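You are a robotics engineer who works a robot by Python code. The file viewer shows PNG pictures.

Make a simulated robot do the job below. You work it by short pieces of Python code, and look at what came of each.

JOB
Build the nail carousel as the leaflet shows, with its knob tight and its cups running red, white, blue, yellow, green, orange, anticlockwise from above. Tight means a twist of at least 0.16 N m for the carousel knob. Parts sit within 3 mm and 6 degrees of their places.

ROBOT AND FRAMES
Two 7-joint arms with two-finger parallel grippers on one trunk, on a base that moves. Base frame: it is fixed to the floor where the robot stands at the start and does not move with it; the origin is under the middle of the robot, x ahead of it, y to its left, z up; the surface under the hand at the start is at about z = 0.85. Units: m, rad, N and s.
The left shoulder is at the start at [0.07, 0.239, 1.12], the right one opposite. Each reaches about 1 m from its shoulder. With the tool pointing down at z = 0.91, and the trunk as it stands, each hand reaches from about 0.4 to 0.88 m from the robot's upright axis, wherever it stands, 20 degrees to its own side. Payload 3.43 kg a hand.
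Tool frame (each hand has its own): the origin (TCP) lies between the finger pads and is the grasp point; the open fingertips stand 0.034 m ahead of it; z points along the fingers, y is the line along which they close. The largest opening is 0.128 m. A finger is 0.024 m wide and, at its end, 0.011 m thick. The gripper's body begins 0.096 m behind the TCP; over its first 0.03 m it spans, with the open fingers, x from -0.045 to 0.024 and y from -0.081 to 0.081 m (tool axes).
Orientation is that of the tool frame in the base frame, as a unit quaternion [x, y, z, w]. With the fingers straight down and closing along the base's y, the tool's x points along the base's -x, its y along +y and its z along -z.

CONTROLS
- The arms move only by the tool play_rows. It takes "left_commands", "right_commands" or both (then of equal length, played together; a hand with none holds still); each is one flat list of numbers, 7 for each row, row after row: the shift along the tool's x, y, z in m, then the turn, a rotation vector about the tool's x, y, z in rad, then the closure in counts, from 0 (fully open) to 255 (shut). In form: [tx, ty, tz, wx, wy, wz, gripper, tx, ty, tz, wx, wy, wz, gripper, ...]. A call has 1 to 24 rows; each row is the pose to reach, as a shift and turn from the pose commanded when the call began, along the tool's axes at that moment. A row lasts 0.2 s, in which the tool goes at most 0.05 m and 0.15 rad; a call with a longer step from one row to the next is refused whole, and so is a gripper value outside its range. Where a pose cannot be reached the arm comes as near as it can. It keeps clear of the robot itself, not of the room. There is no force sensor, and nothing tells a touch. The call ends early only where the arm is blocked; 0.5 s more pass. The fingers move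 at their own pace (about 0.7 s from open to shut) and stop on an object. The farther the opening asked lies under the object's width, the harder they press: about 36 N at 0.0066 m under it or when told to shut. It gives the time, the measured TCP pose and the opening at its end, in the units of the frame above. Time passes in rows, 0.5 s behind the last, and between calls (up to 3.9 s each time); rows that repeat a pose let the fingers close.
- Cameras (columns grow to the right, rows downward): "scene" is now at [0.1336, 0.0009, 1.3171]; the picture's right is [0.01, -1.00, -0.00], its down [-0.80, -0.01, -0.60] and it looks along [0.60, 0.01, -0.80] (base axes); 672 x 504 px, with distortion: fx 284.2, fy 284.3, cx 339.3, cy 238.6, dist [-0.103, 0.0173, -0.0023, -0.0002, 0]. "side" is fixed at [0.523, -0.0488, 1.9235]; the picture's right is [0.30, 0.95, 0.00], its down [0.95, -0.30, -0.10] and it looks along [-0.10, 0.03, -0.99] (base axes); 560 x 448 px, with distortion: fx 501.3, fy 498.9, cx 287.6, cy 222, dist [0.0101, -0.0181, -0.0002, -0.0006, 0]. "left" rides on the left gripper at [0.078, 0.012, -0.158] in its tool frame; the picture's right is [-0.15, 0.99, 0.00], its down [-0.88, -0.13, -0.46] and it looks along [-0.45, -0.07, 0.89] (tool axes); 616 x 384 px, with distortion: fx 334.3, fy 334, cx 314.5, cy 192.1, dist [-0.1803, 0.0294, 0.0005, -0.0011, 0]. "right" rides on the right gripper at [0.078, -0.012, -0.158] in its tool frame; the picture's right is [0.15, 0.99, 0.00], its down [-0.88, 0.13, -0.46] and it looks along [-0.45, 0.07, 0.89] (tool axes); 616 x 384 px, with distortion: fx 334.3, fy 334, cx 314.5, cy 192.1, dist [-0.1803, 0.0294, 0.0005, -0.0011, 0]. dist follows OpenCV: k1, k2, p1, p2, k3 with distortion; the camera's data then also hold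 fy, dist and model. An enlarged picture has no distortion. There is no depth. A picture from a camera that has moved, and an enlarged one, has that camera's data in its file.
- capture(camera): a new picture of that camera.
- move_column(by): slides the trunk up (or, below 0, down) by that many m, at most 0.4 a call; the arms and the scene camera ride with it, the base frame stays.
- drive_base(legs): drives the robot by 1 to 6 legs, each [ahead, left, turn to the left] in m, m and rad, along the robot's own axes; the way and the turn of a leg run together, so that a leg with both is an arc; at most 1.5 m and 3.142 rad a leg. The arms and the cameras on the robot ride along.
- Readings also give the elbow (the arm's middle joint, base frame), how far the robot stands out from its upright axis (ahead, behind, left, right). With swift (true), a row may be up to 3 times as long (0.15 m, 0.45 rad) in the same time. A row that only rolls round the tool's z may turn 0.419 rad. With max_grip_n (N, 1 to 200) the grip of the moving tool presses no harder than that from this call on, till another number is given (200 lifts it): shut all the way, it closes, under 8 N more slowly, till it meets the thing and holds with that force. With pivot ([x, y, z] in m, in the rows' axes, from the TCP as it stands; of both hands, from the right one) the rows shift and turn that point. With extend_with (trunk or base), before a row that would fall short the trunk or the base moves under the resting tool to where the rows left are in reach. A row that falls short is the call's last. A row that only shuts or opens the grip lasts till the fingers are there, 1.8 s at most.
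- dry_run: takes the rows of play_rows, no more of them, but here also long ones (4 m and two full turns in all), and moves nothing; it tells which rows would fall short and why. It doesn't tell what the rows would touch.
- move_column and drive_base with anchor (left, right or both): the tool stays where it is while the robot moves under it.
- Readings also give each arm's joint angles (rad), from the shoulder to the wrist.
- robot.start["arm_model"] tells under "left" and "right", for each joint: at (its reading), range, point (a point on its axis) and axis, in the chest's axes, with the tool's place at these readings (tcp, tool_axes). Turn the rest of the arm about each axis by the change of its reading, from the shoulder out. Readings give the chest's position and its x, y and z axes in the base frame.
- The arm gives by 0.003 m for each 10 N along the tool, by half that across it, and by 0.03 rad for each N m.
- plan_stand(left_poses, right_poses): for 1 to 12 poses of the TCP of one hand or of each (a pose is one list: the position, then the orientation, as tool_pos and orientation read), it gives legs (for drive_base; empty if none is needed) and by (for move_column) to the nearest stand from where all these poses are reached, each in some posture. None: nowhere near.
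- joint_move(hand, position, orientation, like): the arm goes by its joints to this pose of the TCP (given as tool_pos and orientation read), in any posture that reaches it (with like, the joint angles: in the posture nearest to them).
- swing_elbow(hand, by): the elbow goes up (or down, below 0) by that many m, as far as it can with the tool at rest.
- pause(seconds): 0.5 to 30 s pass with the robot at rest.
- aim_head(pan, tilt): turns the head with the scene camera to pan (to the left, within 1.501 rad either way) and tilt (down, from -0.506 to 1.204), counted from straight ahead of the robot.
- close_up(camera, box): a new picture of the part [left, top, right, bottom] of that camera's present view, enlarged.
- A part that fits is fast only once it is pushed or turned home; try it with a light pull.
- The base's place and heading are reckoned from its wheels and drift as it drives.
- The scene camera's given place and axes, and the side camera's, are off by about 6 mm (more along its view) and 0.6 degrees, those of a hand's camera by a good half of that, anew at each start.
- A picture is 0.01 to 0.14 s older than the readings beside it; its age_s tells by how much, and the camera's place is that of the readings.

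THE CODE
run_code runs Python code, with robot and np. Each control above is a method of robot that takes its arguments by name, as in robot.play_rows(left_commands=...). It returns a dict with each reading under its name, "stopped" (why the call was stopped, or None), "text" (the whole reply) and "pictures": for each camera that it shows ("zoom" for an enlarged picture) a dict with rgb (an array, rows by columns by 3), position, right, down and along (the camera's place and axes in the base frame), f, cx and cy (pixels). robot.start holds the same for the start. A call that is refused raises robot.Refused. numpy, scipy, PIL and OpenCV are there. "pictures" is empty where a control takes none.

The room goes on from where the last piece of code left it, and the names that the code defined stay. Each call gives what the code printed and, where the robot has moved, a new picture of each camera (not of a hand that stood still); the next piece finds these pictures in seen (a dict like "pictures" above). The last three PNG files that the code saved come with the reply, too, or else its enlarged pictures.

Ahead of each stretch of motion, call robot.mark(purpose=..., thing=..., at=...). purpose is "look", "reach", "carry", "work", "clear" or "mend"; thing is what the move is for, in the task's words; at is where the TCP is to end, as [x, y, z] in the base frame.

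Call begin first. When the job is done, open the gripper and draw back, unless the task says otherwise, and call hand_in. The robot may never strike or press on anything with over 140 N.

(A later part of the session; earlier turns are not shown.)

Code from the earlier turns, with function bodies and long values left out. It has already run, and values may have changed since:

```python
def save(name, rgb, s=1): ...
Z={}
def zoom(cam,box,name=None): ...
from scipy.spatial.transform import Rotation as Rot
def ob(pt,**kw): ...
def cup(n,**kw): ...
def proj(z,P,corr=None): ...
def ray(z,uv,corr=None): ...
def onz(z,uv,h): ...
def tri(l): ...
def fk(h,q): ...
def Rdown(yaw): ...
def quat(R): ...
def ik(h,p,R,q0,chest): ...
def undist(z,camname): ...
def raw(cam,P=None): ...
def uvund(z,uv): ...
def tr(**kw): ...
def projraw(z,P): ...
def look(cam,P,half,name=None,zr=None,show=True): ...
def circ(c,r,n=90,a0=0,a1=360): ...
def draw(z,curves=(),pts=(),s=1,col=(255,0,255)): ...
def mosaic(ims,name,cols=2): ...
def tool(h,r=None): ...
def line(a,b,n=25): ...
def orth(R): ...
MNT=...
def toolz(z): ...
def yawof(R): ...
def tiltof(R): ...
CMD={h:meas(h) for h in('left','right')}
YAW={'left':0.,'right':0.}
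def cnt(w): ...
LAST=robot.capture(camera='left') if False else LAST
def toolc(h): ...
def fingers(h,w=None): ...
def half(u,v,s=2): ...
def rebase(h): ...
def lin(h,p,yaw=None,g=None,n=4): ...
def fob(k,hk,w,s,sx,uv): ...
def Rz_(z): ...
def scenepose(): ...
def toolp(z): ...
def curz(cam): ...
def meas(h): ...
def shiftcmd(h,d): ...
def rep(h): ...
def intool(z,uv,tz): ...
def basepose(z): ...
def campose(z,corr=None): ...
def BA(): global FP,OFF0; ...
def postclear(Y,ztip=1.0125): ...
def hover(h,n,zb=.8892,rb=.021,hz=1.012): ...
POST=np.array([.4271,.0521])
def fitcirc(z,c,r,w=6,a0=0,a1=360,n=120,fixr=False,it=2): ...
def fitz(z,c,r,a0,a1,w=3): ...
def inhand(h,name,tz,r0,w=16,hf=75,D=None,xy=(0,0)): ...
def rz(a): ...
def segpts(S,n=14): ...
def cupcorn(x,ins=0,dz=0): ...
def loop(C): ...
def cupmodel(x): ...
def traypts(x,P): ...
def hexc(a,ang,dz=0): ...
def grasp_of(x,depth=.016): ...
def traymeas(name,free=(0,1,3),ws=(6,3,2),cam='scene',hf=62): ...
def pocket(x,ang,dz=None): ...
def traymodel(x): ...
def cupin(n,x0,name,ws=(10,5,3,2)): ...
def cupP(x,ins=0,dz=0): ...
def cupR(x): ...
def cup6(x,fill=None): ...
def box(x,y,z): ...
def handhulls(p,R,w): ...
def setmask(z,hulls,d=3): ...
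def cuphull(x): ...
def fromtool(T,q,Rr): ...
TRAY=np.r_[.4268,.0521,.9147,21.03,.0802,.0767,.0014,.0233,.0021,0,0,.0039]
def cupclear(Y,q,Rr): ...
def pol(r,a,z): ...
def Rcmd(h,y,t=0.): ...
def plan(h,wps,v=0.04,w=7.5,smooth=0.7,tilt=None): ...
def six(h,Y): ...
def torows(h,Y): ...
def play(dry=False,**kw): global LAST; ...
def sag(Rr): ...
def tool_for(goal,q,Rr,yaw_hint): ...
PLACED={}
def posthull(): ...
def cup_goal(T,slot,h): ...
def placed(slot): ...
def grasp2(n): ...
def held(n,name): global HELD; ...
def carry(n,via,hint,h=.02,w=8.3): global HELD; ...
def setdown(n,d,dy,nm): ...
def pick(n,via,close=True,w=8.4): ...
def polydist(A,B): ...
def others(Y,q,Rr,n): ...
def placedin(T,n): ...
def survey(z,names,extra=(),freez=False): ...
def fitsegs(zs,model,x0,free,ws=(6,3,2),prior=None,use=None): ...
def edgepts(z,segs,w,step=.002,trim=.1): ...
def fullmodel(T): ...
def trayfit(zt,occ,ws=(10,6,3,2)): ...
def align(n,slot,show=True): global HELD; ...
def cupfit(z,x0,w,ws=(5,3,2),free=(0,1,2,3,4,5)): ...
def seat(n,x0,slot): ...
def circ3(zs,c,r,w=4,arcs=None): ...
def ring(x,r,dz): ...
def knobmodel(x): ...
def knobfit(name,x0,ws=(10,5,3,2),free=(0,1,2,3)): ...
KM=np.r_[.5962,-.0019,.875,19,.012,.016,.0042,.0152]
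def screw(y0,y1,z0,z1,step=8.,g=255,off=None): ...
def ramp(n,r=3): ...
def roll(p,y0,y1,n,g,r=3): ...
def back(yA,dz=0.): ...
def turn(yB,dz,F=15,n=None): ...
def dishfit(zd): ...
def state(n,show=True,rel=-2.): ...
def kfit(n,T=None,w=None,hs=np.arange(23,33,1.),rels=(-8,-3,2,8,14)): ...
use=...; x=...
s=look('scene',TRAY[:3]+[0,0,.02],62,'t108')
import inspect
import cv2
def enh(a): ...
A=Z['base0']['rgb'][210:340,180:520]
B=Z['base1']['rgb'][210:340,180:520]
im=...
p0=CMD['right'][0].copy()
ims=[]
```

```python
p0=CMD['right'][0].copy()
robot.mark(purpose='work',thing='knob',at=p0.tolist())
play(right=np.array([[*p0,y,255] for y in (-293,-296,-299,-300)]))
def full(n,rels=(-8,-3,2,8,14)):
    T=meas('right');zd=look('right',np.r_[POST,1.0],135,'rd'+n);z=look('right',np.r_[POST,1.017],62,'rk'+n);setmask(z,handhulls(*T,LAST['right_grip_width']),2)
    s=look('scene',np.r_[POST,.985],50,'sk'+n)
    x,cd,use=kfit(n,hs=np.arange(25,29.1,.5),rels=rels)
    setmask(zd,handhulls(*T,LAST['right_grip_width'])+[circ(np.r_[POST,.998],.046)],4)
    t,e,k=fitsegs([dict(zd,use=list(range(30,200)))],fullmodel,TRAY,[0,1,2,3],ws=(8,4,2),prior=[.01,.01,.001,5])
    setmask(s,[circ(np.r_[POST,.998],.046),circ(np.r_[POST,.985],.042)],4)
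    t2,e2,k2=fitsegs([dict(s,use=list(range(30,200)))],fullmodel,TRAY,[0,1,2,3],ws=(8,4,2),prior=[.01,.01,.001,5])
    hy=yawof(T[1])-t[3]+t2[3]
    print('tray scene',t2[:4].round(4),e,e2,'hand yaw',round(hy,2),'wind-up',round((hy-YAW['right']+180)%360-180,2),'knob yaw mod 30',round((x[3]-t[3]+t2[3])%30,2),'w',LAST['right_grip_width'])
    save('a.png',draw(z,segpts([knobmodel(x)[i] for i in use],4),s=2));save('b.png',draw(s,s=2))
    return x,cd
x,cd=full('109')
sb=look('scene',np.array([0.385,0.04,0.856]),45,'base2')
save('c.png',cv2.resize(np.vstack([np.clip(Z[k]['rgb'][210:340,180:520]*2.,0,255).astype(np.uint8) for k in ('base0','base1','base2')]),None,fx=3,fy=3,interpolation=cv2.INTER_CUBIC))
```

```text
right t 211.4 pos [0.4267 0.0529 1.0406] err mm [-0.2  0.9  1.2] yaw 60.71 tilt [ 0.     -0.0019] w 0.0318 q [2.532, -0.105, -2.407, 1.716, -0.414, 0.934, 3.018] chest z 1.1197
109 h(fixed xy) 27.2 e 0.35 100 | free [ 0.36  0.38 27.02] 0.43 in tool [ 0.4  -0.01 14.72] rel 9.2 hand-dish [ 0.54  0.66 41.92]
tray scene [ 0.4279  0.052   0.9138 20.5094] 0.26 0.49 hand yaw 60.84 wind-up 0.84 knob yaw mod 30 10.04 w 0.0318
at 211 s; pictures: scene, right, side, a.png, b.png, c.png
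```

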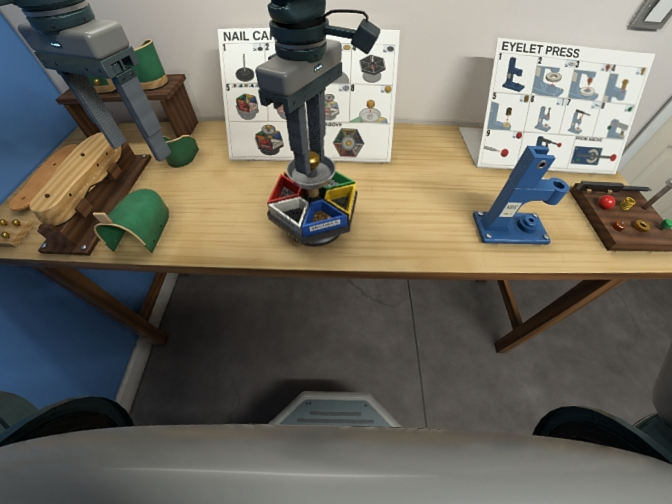

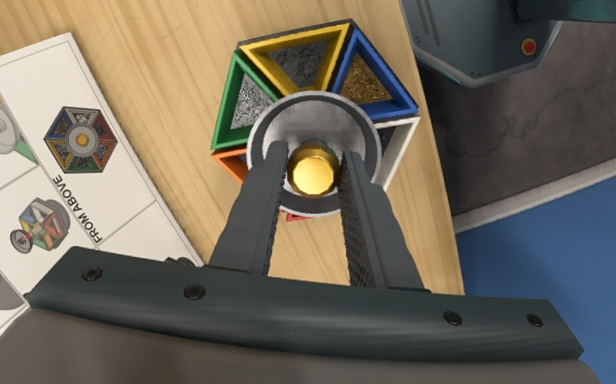

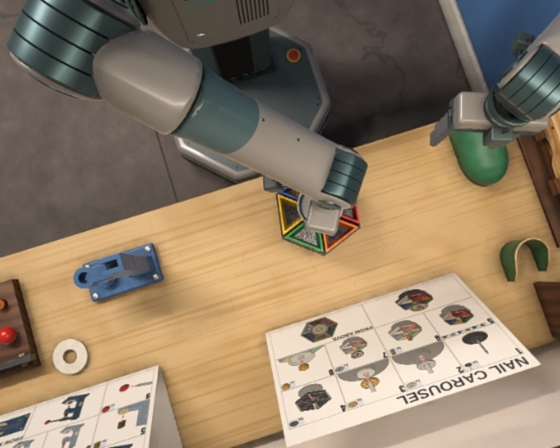

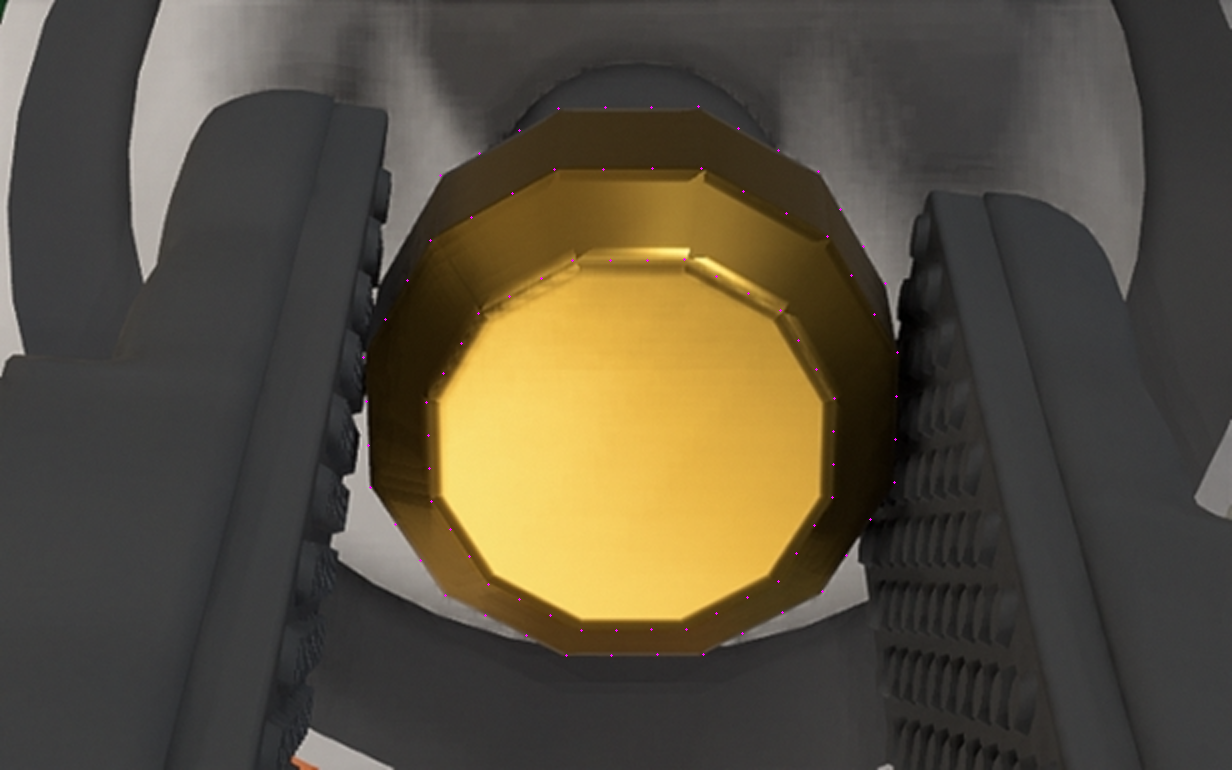

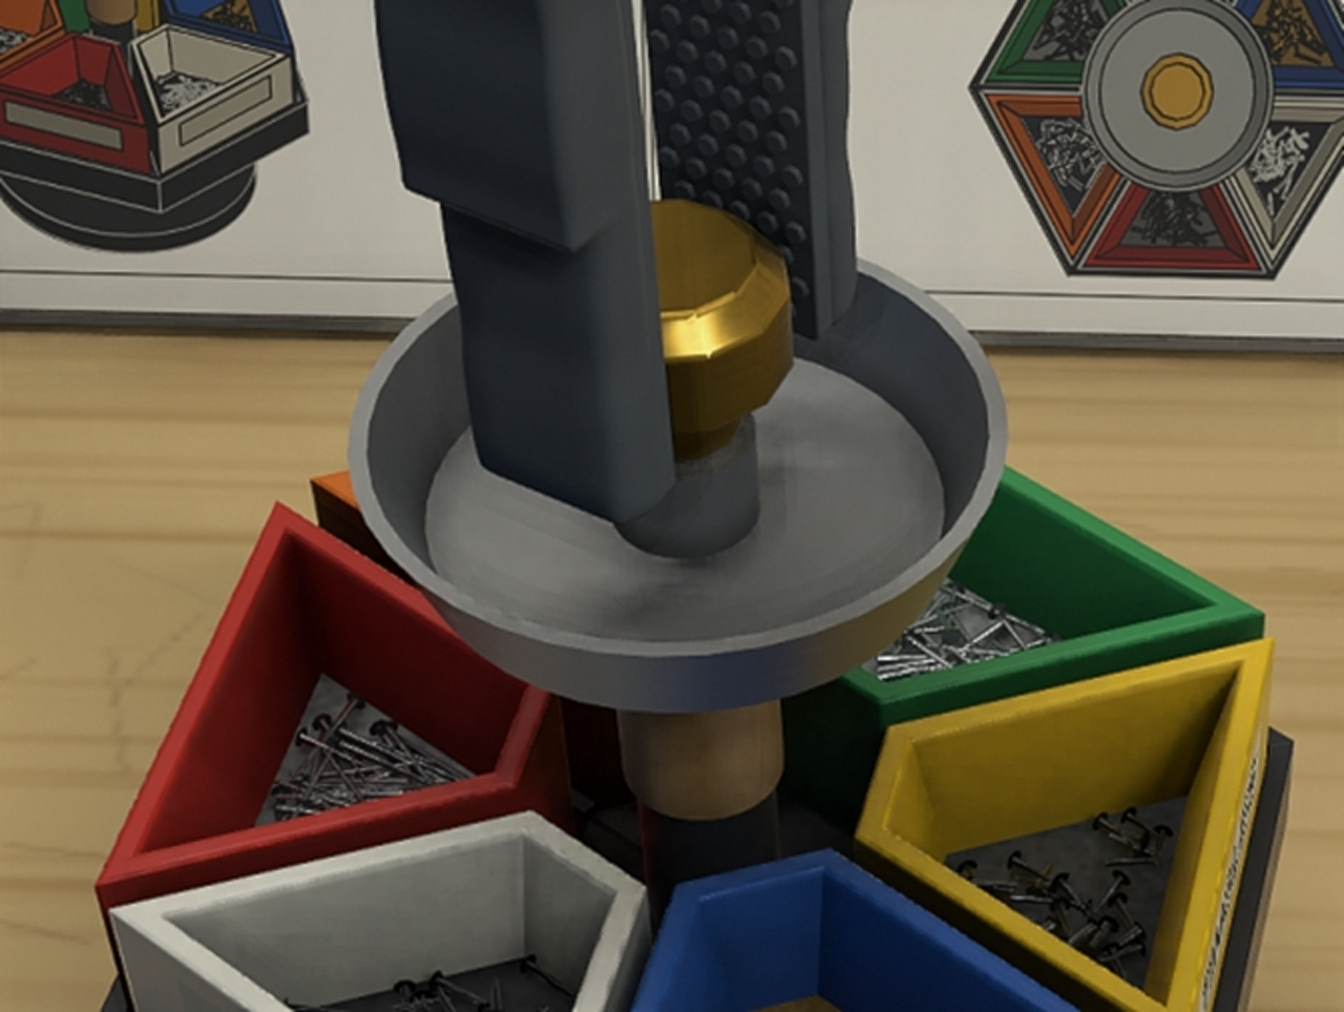

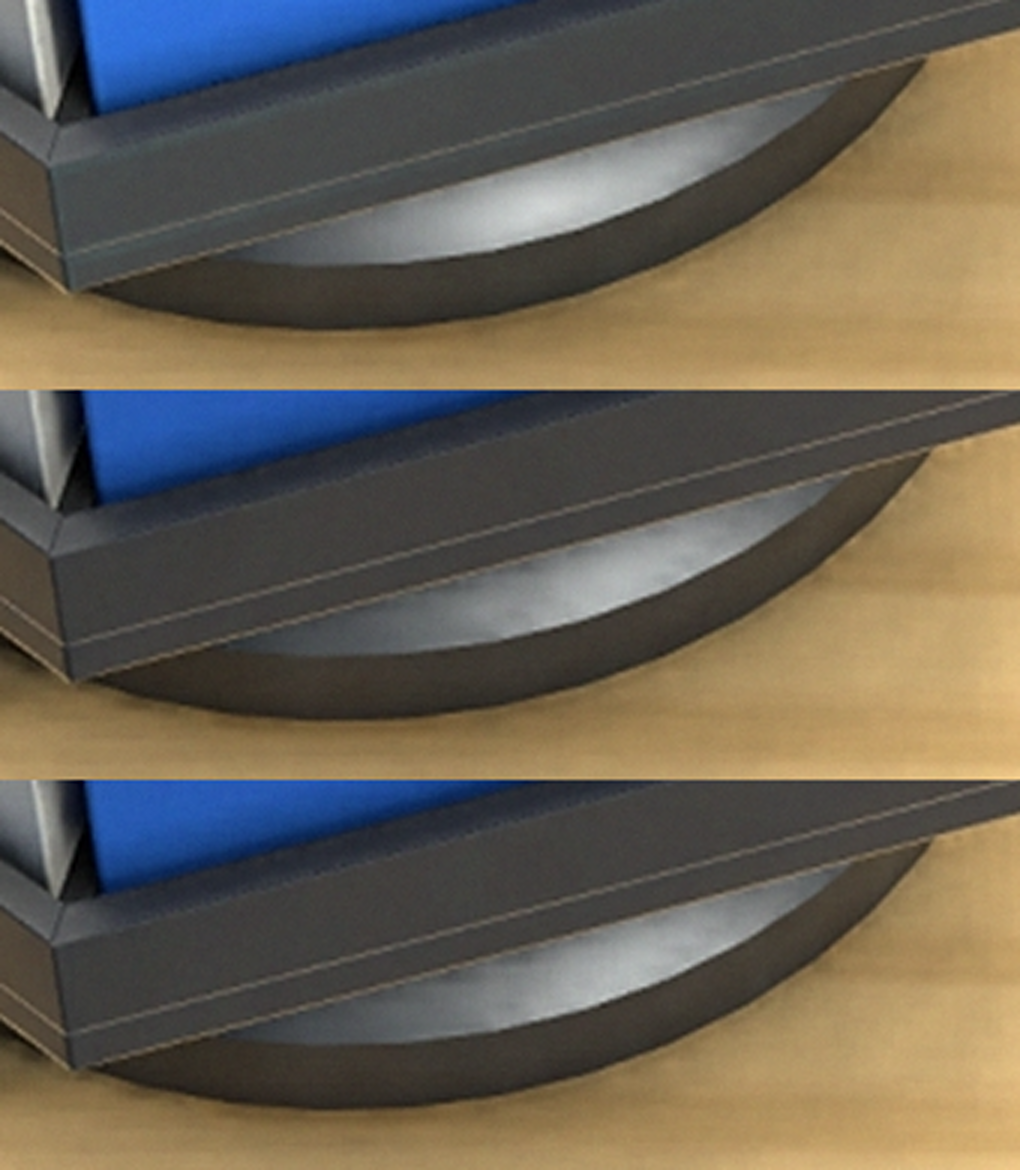

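```python
r0=robot.capture(camera='right')['pictures'];print(r0.keys());raw0=list(r0.values())[0]['rgb'].copy()
p0=CMD['right'][0].copy();GO=cnt(.048)
robot.mark(purpose='clear',thing='knob',at=p0.tolist())
play(right=np.array([[*p0,-300,GO]]))
x,cd=full('110',rels=(3,8,14))
raw1=list(robot.capture(camera='right')['pictures'].values())[0]['rgb'].copy()
# turn of the hand between the two pictures, from the room's features
K=np.array([[334.3,0,314.5],[0,334,192.1],[0,0,1]]);D=np.array([-0.1803,0.0294,0.0005,-0.0011,0])
g0,g1=[cv2.cvtColor(a,cv2.COLOR_RGB2GRAY) for a in (raw0,raw1)]
m=np.zeros_like(g0);m[5:235,5:200]=255;m[5:235,440:610]=255
P0=cv2.goodFeaturesToTrack(g0,300,.01,5,mask=m);P1,st,_=cv2.calcOpticalFlowPyrLK(g0,g1,P0,None,winSize=(15,15))
a,b=[cv2.undistortPoints(P[st[:,0]==1],K,D)[:,0] for P in (P0,P1)]
a,b=[np.c_[v,np.ones(len(v))] for v in (a,b)];a/=np.linalg.norm(a,axis=1)[:,None];b/=np.linalg.norm(b,axis=1)[:,None]
w=np.ones(len(a))
for _ in range(5):
    R_,_=Rot.align_vectors(a,b,weights=w);res=np.linalg.norm(a-R_.apply(b),axis=1);w=1/(1+(res/.0008)**2)
print(len(a),'turn in tool axes, rad',(MNT['right'][1]@R_.as_rotvec()).round(4),'median res',np.median(res))
```

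```text
dict_keys(['right'])
right t 212.7 pos [0.426  0.052  1.0406] err mm [-0.9 -0.   1.1] yaw 60.16 tilt [-0.0002 -0.0032] w 0.0478 q [2.536, -0.105, -2.41, 1.717, -0.41, 0.934, 3.023] chest z 1.1196
110 h(fixed xy) 27.21 e 0.33 111 | free [ 0.33  0.36 27.07] 0.35 in tool [-0.52 -0.15 14.85] rel 9.56 hand-dish [-0.03 -0.05 42.07]
tray scene [ 0.428   0.052   0.9137 20.509 ] 0.27 0.48 hand yaw 60.24 wind-up 0.24 knob yaw mod 30 9.81 w 0.0478
123 turn in tool axes, rad [-0.0015  0.0026  0.0104] median res 0.0005179203390412988
at 213 s; pictures: scene, right, side, a.png, b.png
```

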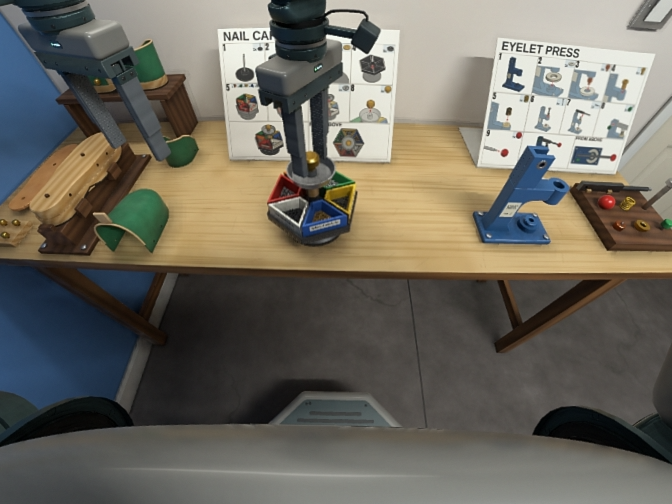

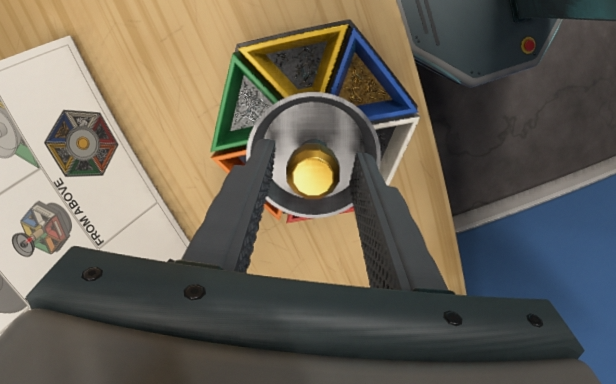

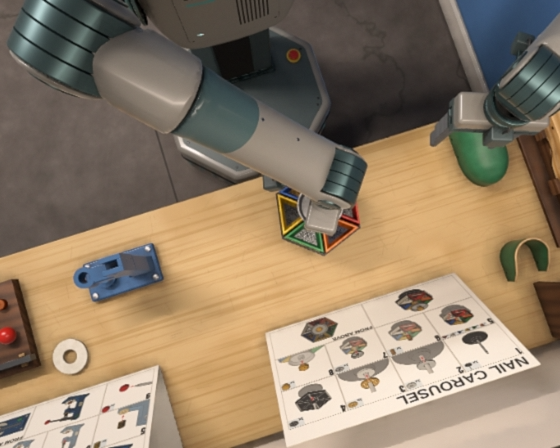

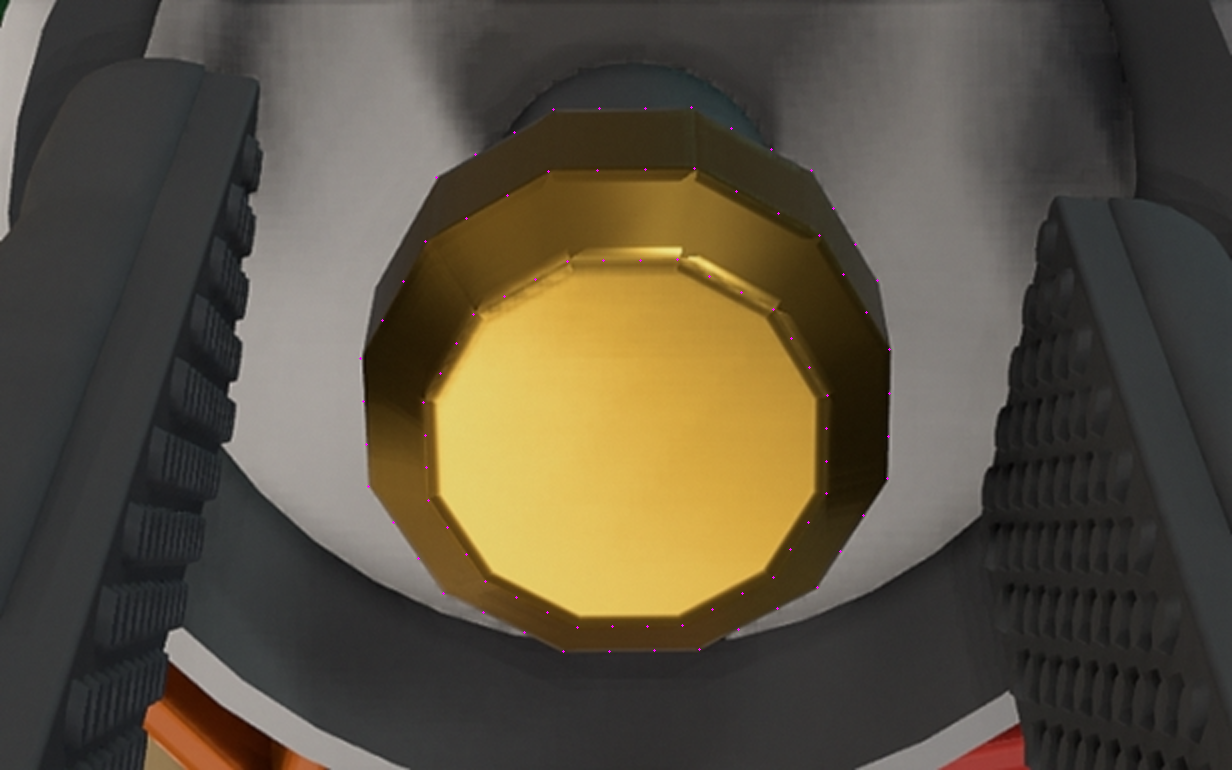

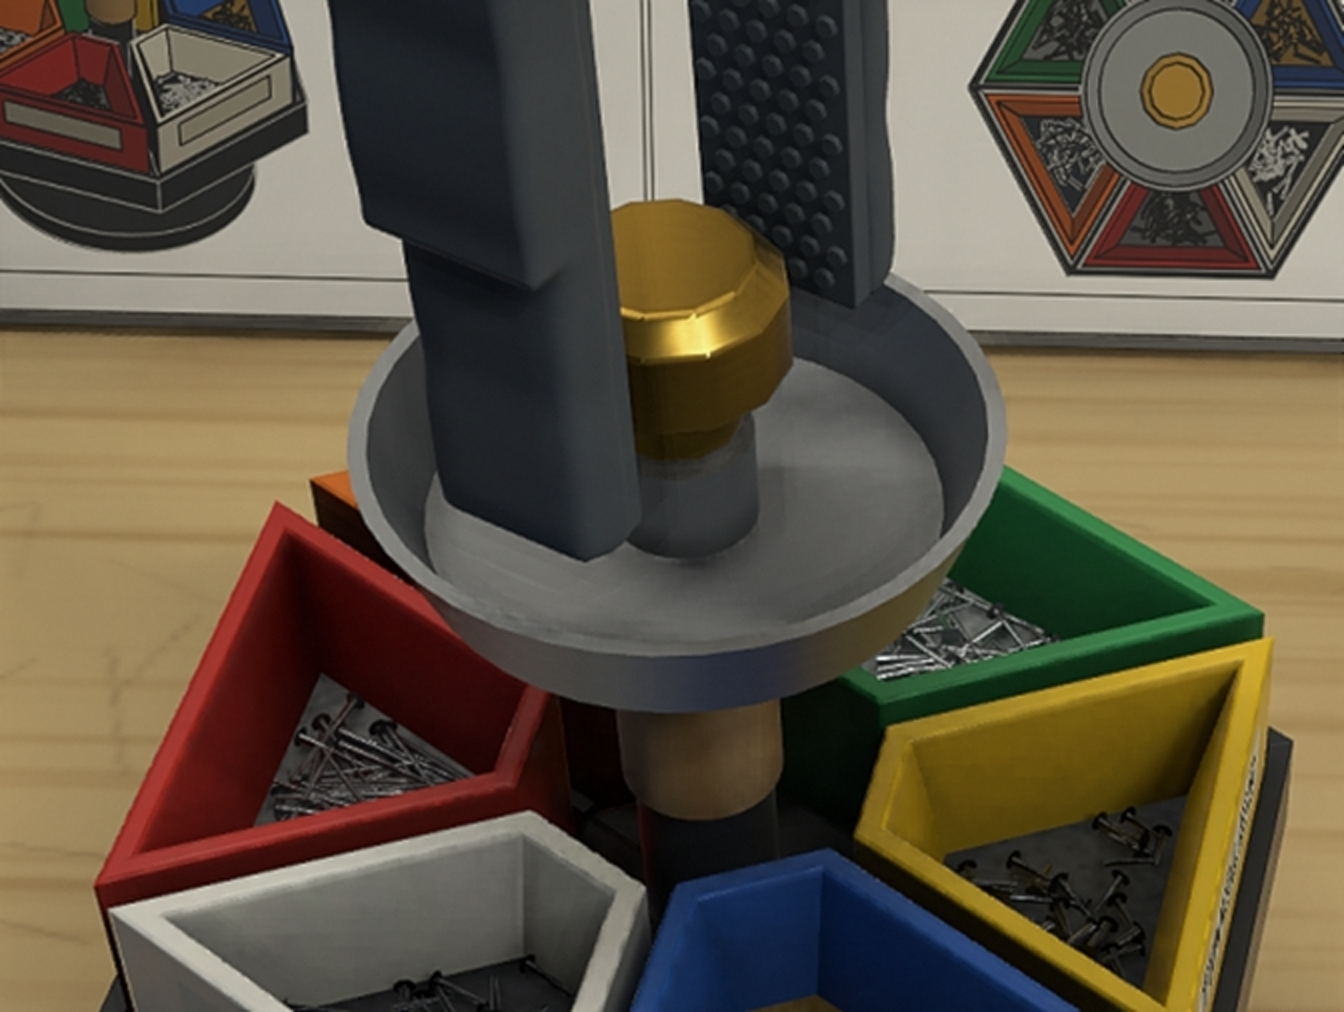

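```python
p0=CMD['right'][0].copy();PK=np.array([0.43,-0.14,1.13])
Y=plan('right',[(p0+[0,0,.055],-300,GO,.025),(p0+[0,-.03,.085],-295,cnt(.07)),(PK,-265,cnt(.09))])
print(Y[:,:4].round(4))
t=play(right=Y,dry=True)
assert 'every row' in t
robot.mark(purpose='clear',thing='knob',at=PK.tolist())
play(right=Y,max_grip_n=200)
s=look('scene',TRAY[:3]+[0,0,.035],66,'fin');sd=look('side',TRAY[:3]+[0,0,.03],62,'finside');lf=look('scene',np.array([0.67,0.085,0.935]),95,'leaf2')
for n,o,t,C in survey(s,list(PLACED),extra=[np.vstack([circ(np.r_[POST,.998],.045),circ(np.r_[POST,.984],.041),circ(np.r_[POST,1.025],.017)])]): pass
save('a.png',draw(s,s=2));save('b.png',draw(sd,s=2));save('c.png',draw(lf,s=2))
```

```text
[[   0.4269    0.052     1.0494 -299.9979]
 [   0.4269    0.0515    1.0681 -299.91  ]
 [   0.4269    0.046     1.0908 -298.9957]
 [   0.427     0.0275    1.1118 -295.8023]
 [   0.4274   -0.0032    1.1233 -290.3024]
 [   0.4281   -0.0388    1.1264 -283.7425]
 [   0.4288   -0.0751    1.1278 -277.0096]
 [   0.4294   -0.1095    1.129  -270.6551]
 [   0.4299   -0.1325    1.1297 -266.3926]
 [   0.43     -0.14      1.13   -265.    ]]
dry 10 every row is in reach
right t 215.5 pos [ 0.4289 -0.1391  1.1306] err mm [-1.1  0.9  0.6] yaw 95.02 tilt [ 0.0002 -0.0005] w 0.0899 q [2.548, 0.442, -2.253, 1.84, -0.756, 1.292, 2.449] chest z 1.1192
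tray [ 0.4266  0.0522  0.9147 20.2919] 0.01 48
blue [-0.9  0.5 -0.7] -0.1 0.25 203
orange [ 0.6 -1.  -0.6] 0.15 nan 0
white [-0.3  0.8 -0.6] 0.2 0.24 203
green [ 0.4 -0.4 -0.3] 0.55 0.19 97
yellow [ 0.8  0.1 -0.6] 0.61 0.26 203
red [ 0.4  0.1 -0.6] 0.19 0.23 151
at 215 s; pictures: scene, right, side, a.png, b.png, c.png
```

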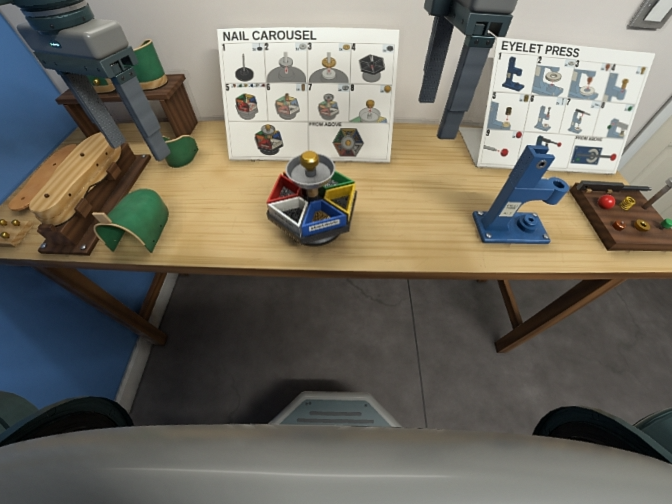

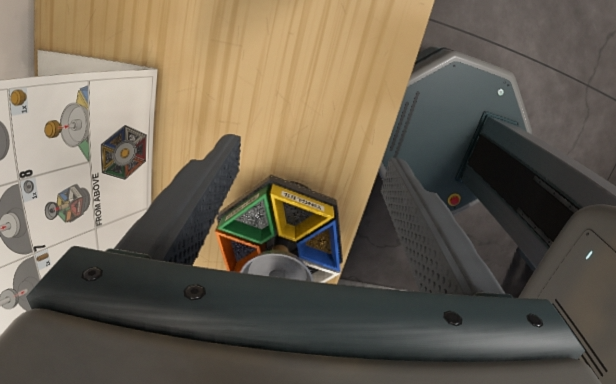

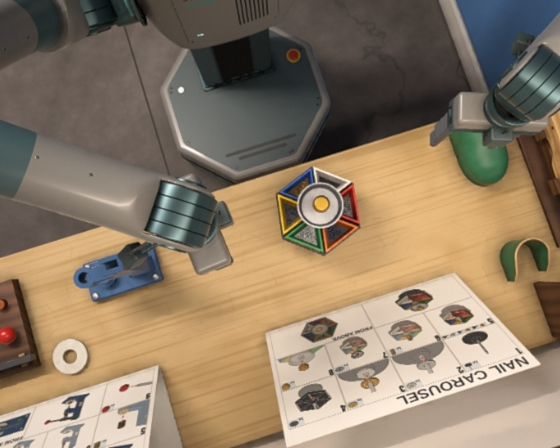

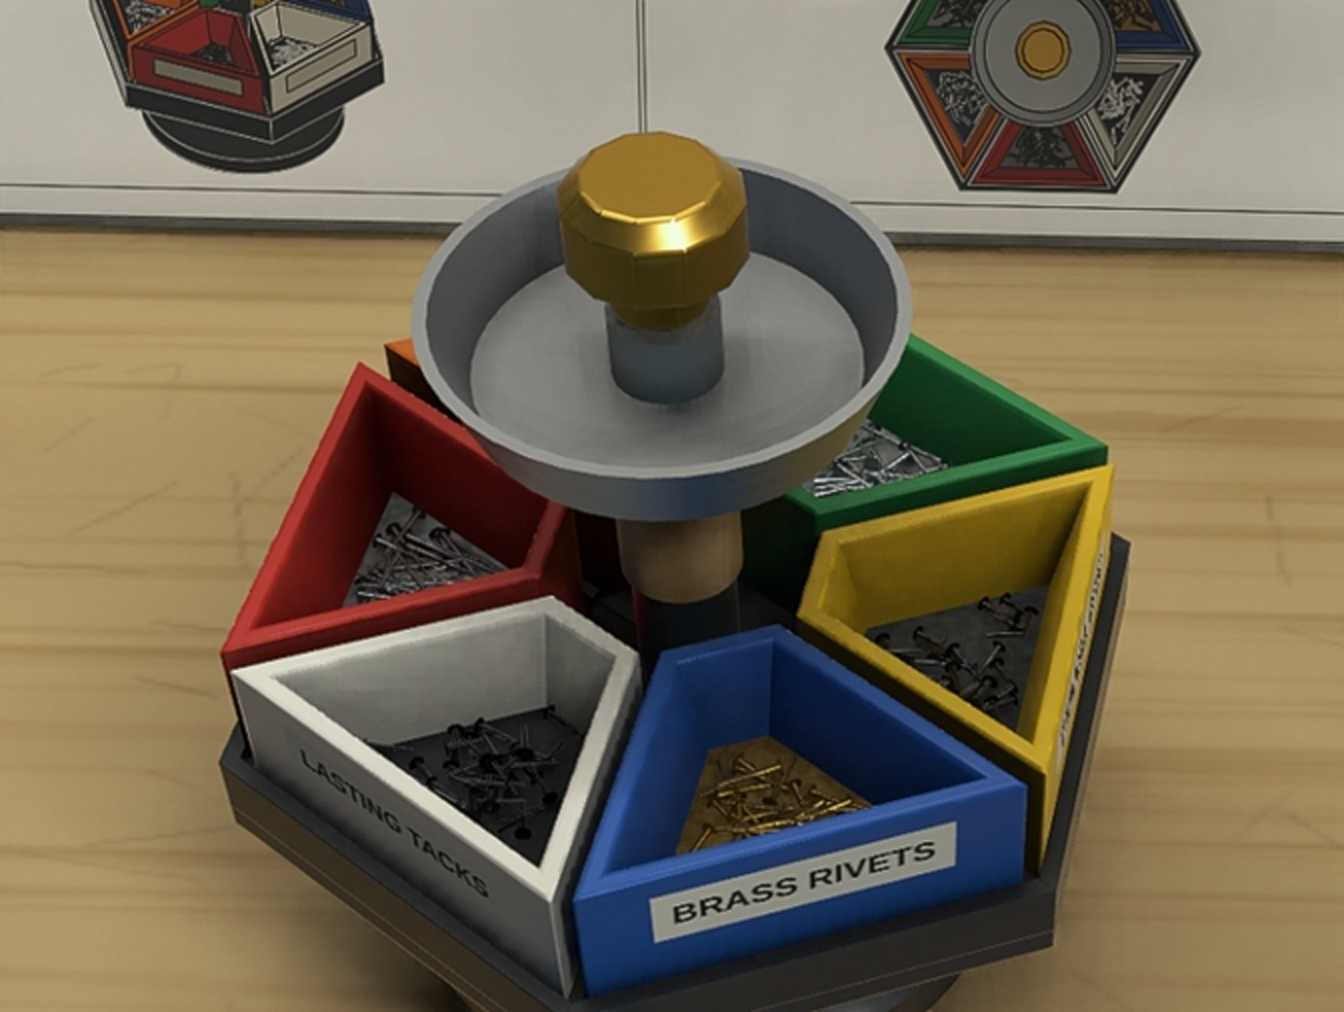

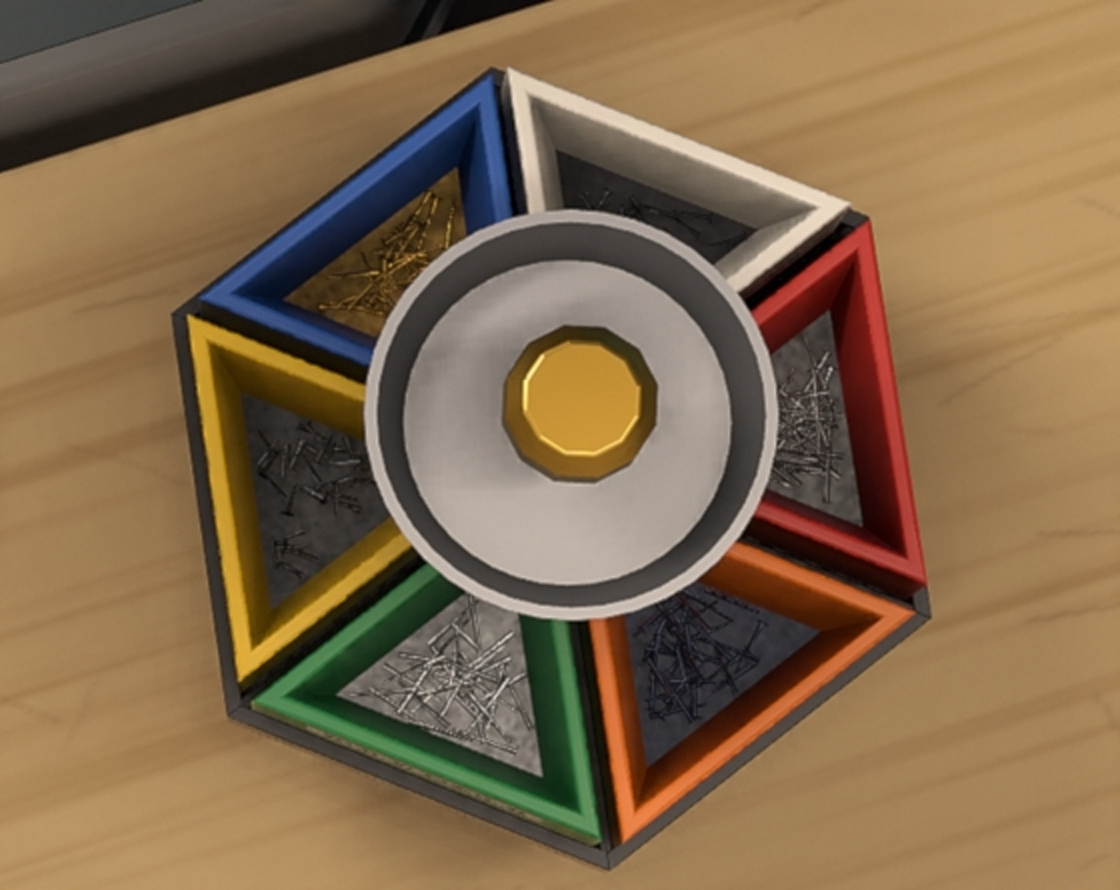

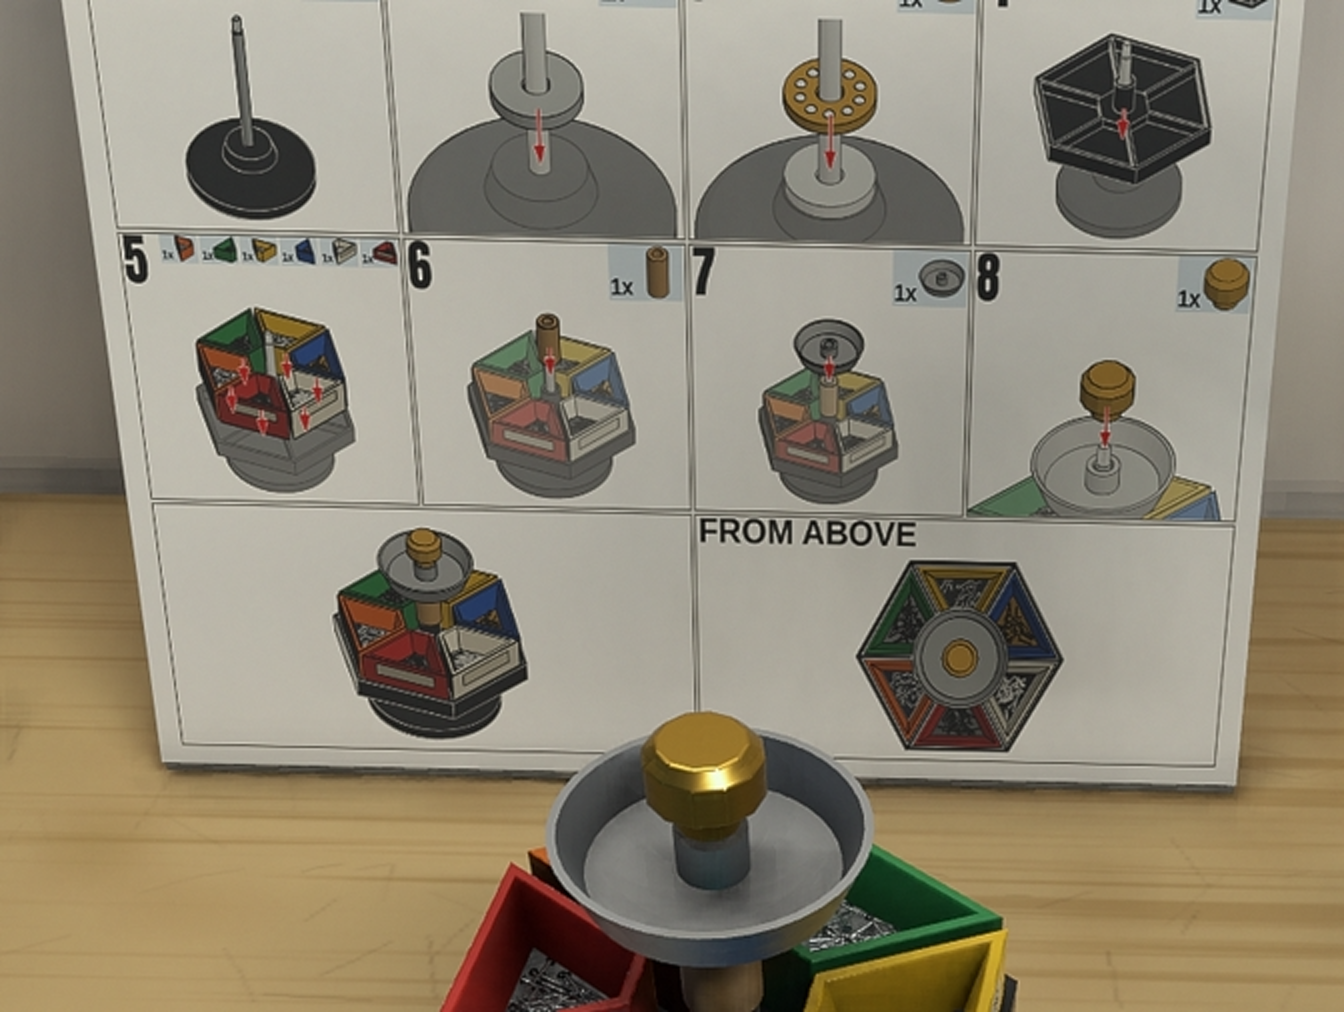

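```python
k=look('scene',np.r_[POST,1.003],26,'seat');save('a.png',draw(k,s=1))
now=list(robot.capture(camera='side')['pictures'].values())[0]['rgb']
save('b.png',cv2.resize(np.hstack([robot.start['pictures']['side']['rgb'],now]),None,fx=1.6,fy=1.6,interpolation=cv2.INTER_CUBIC))
```

```text
at 215 s; pictures: a.png, b.png
```

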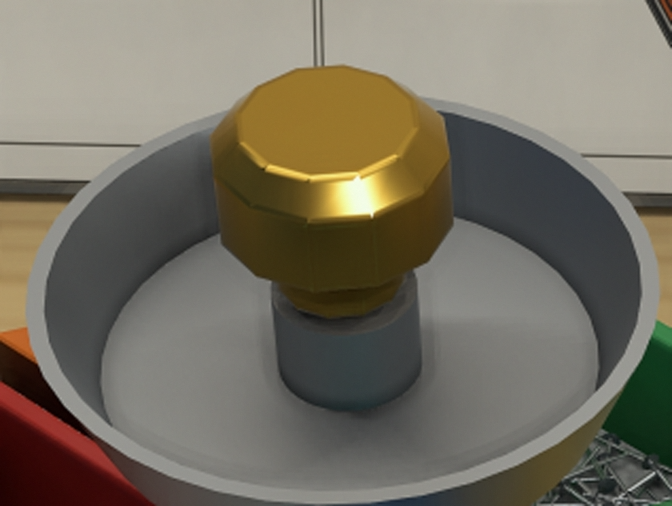

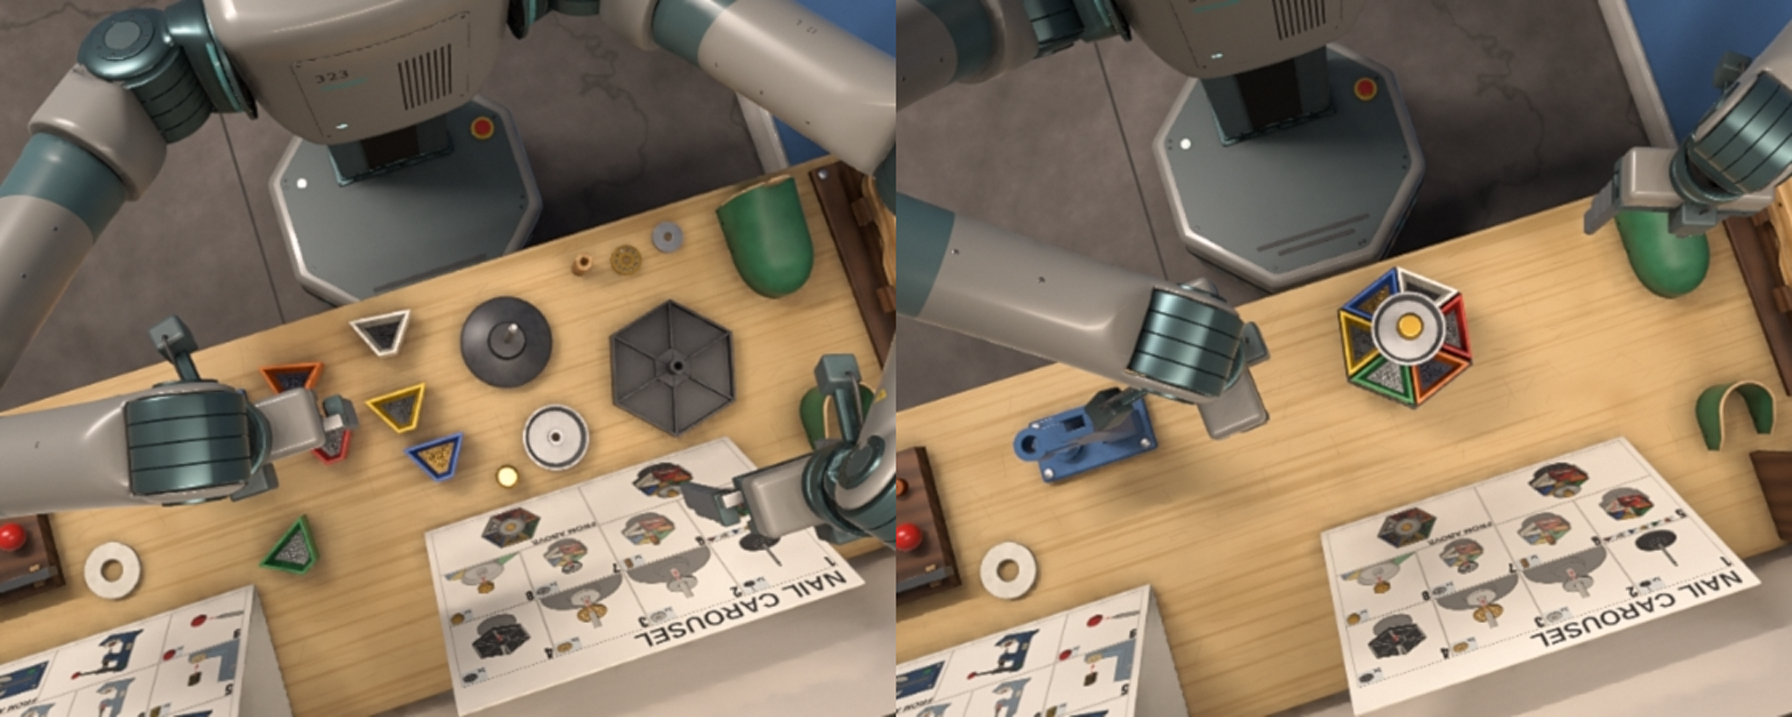

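Request:
hand_in()

```text
Handed in.
```

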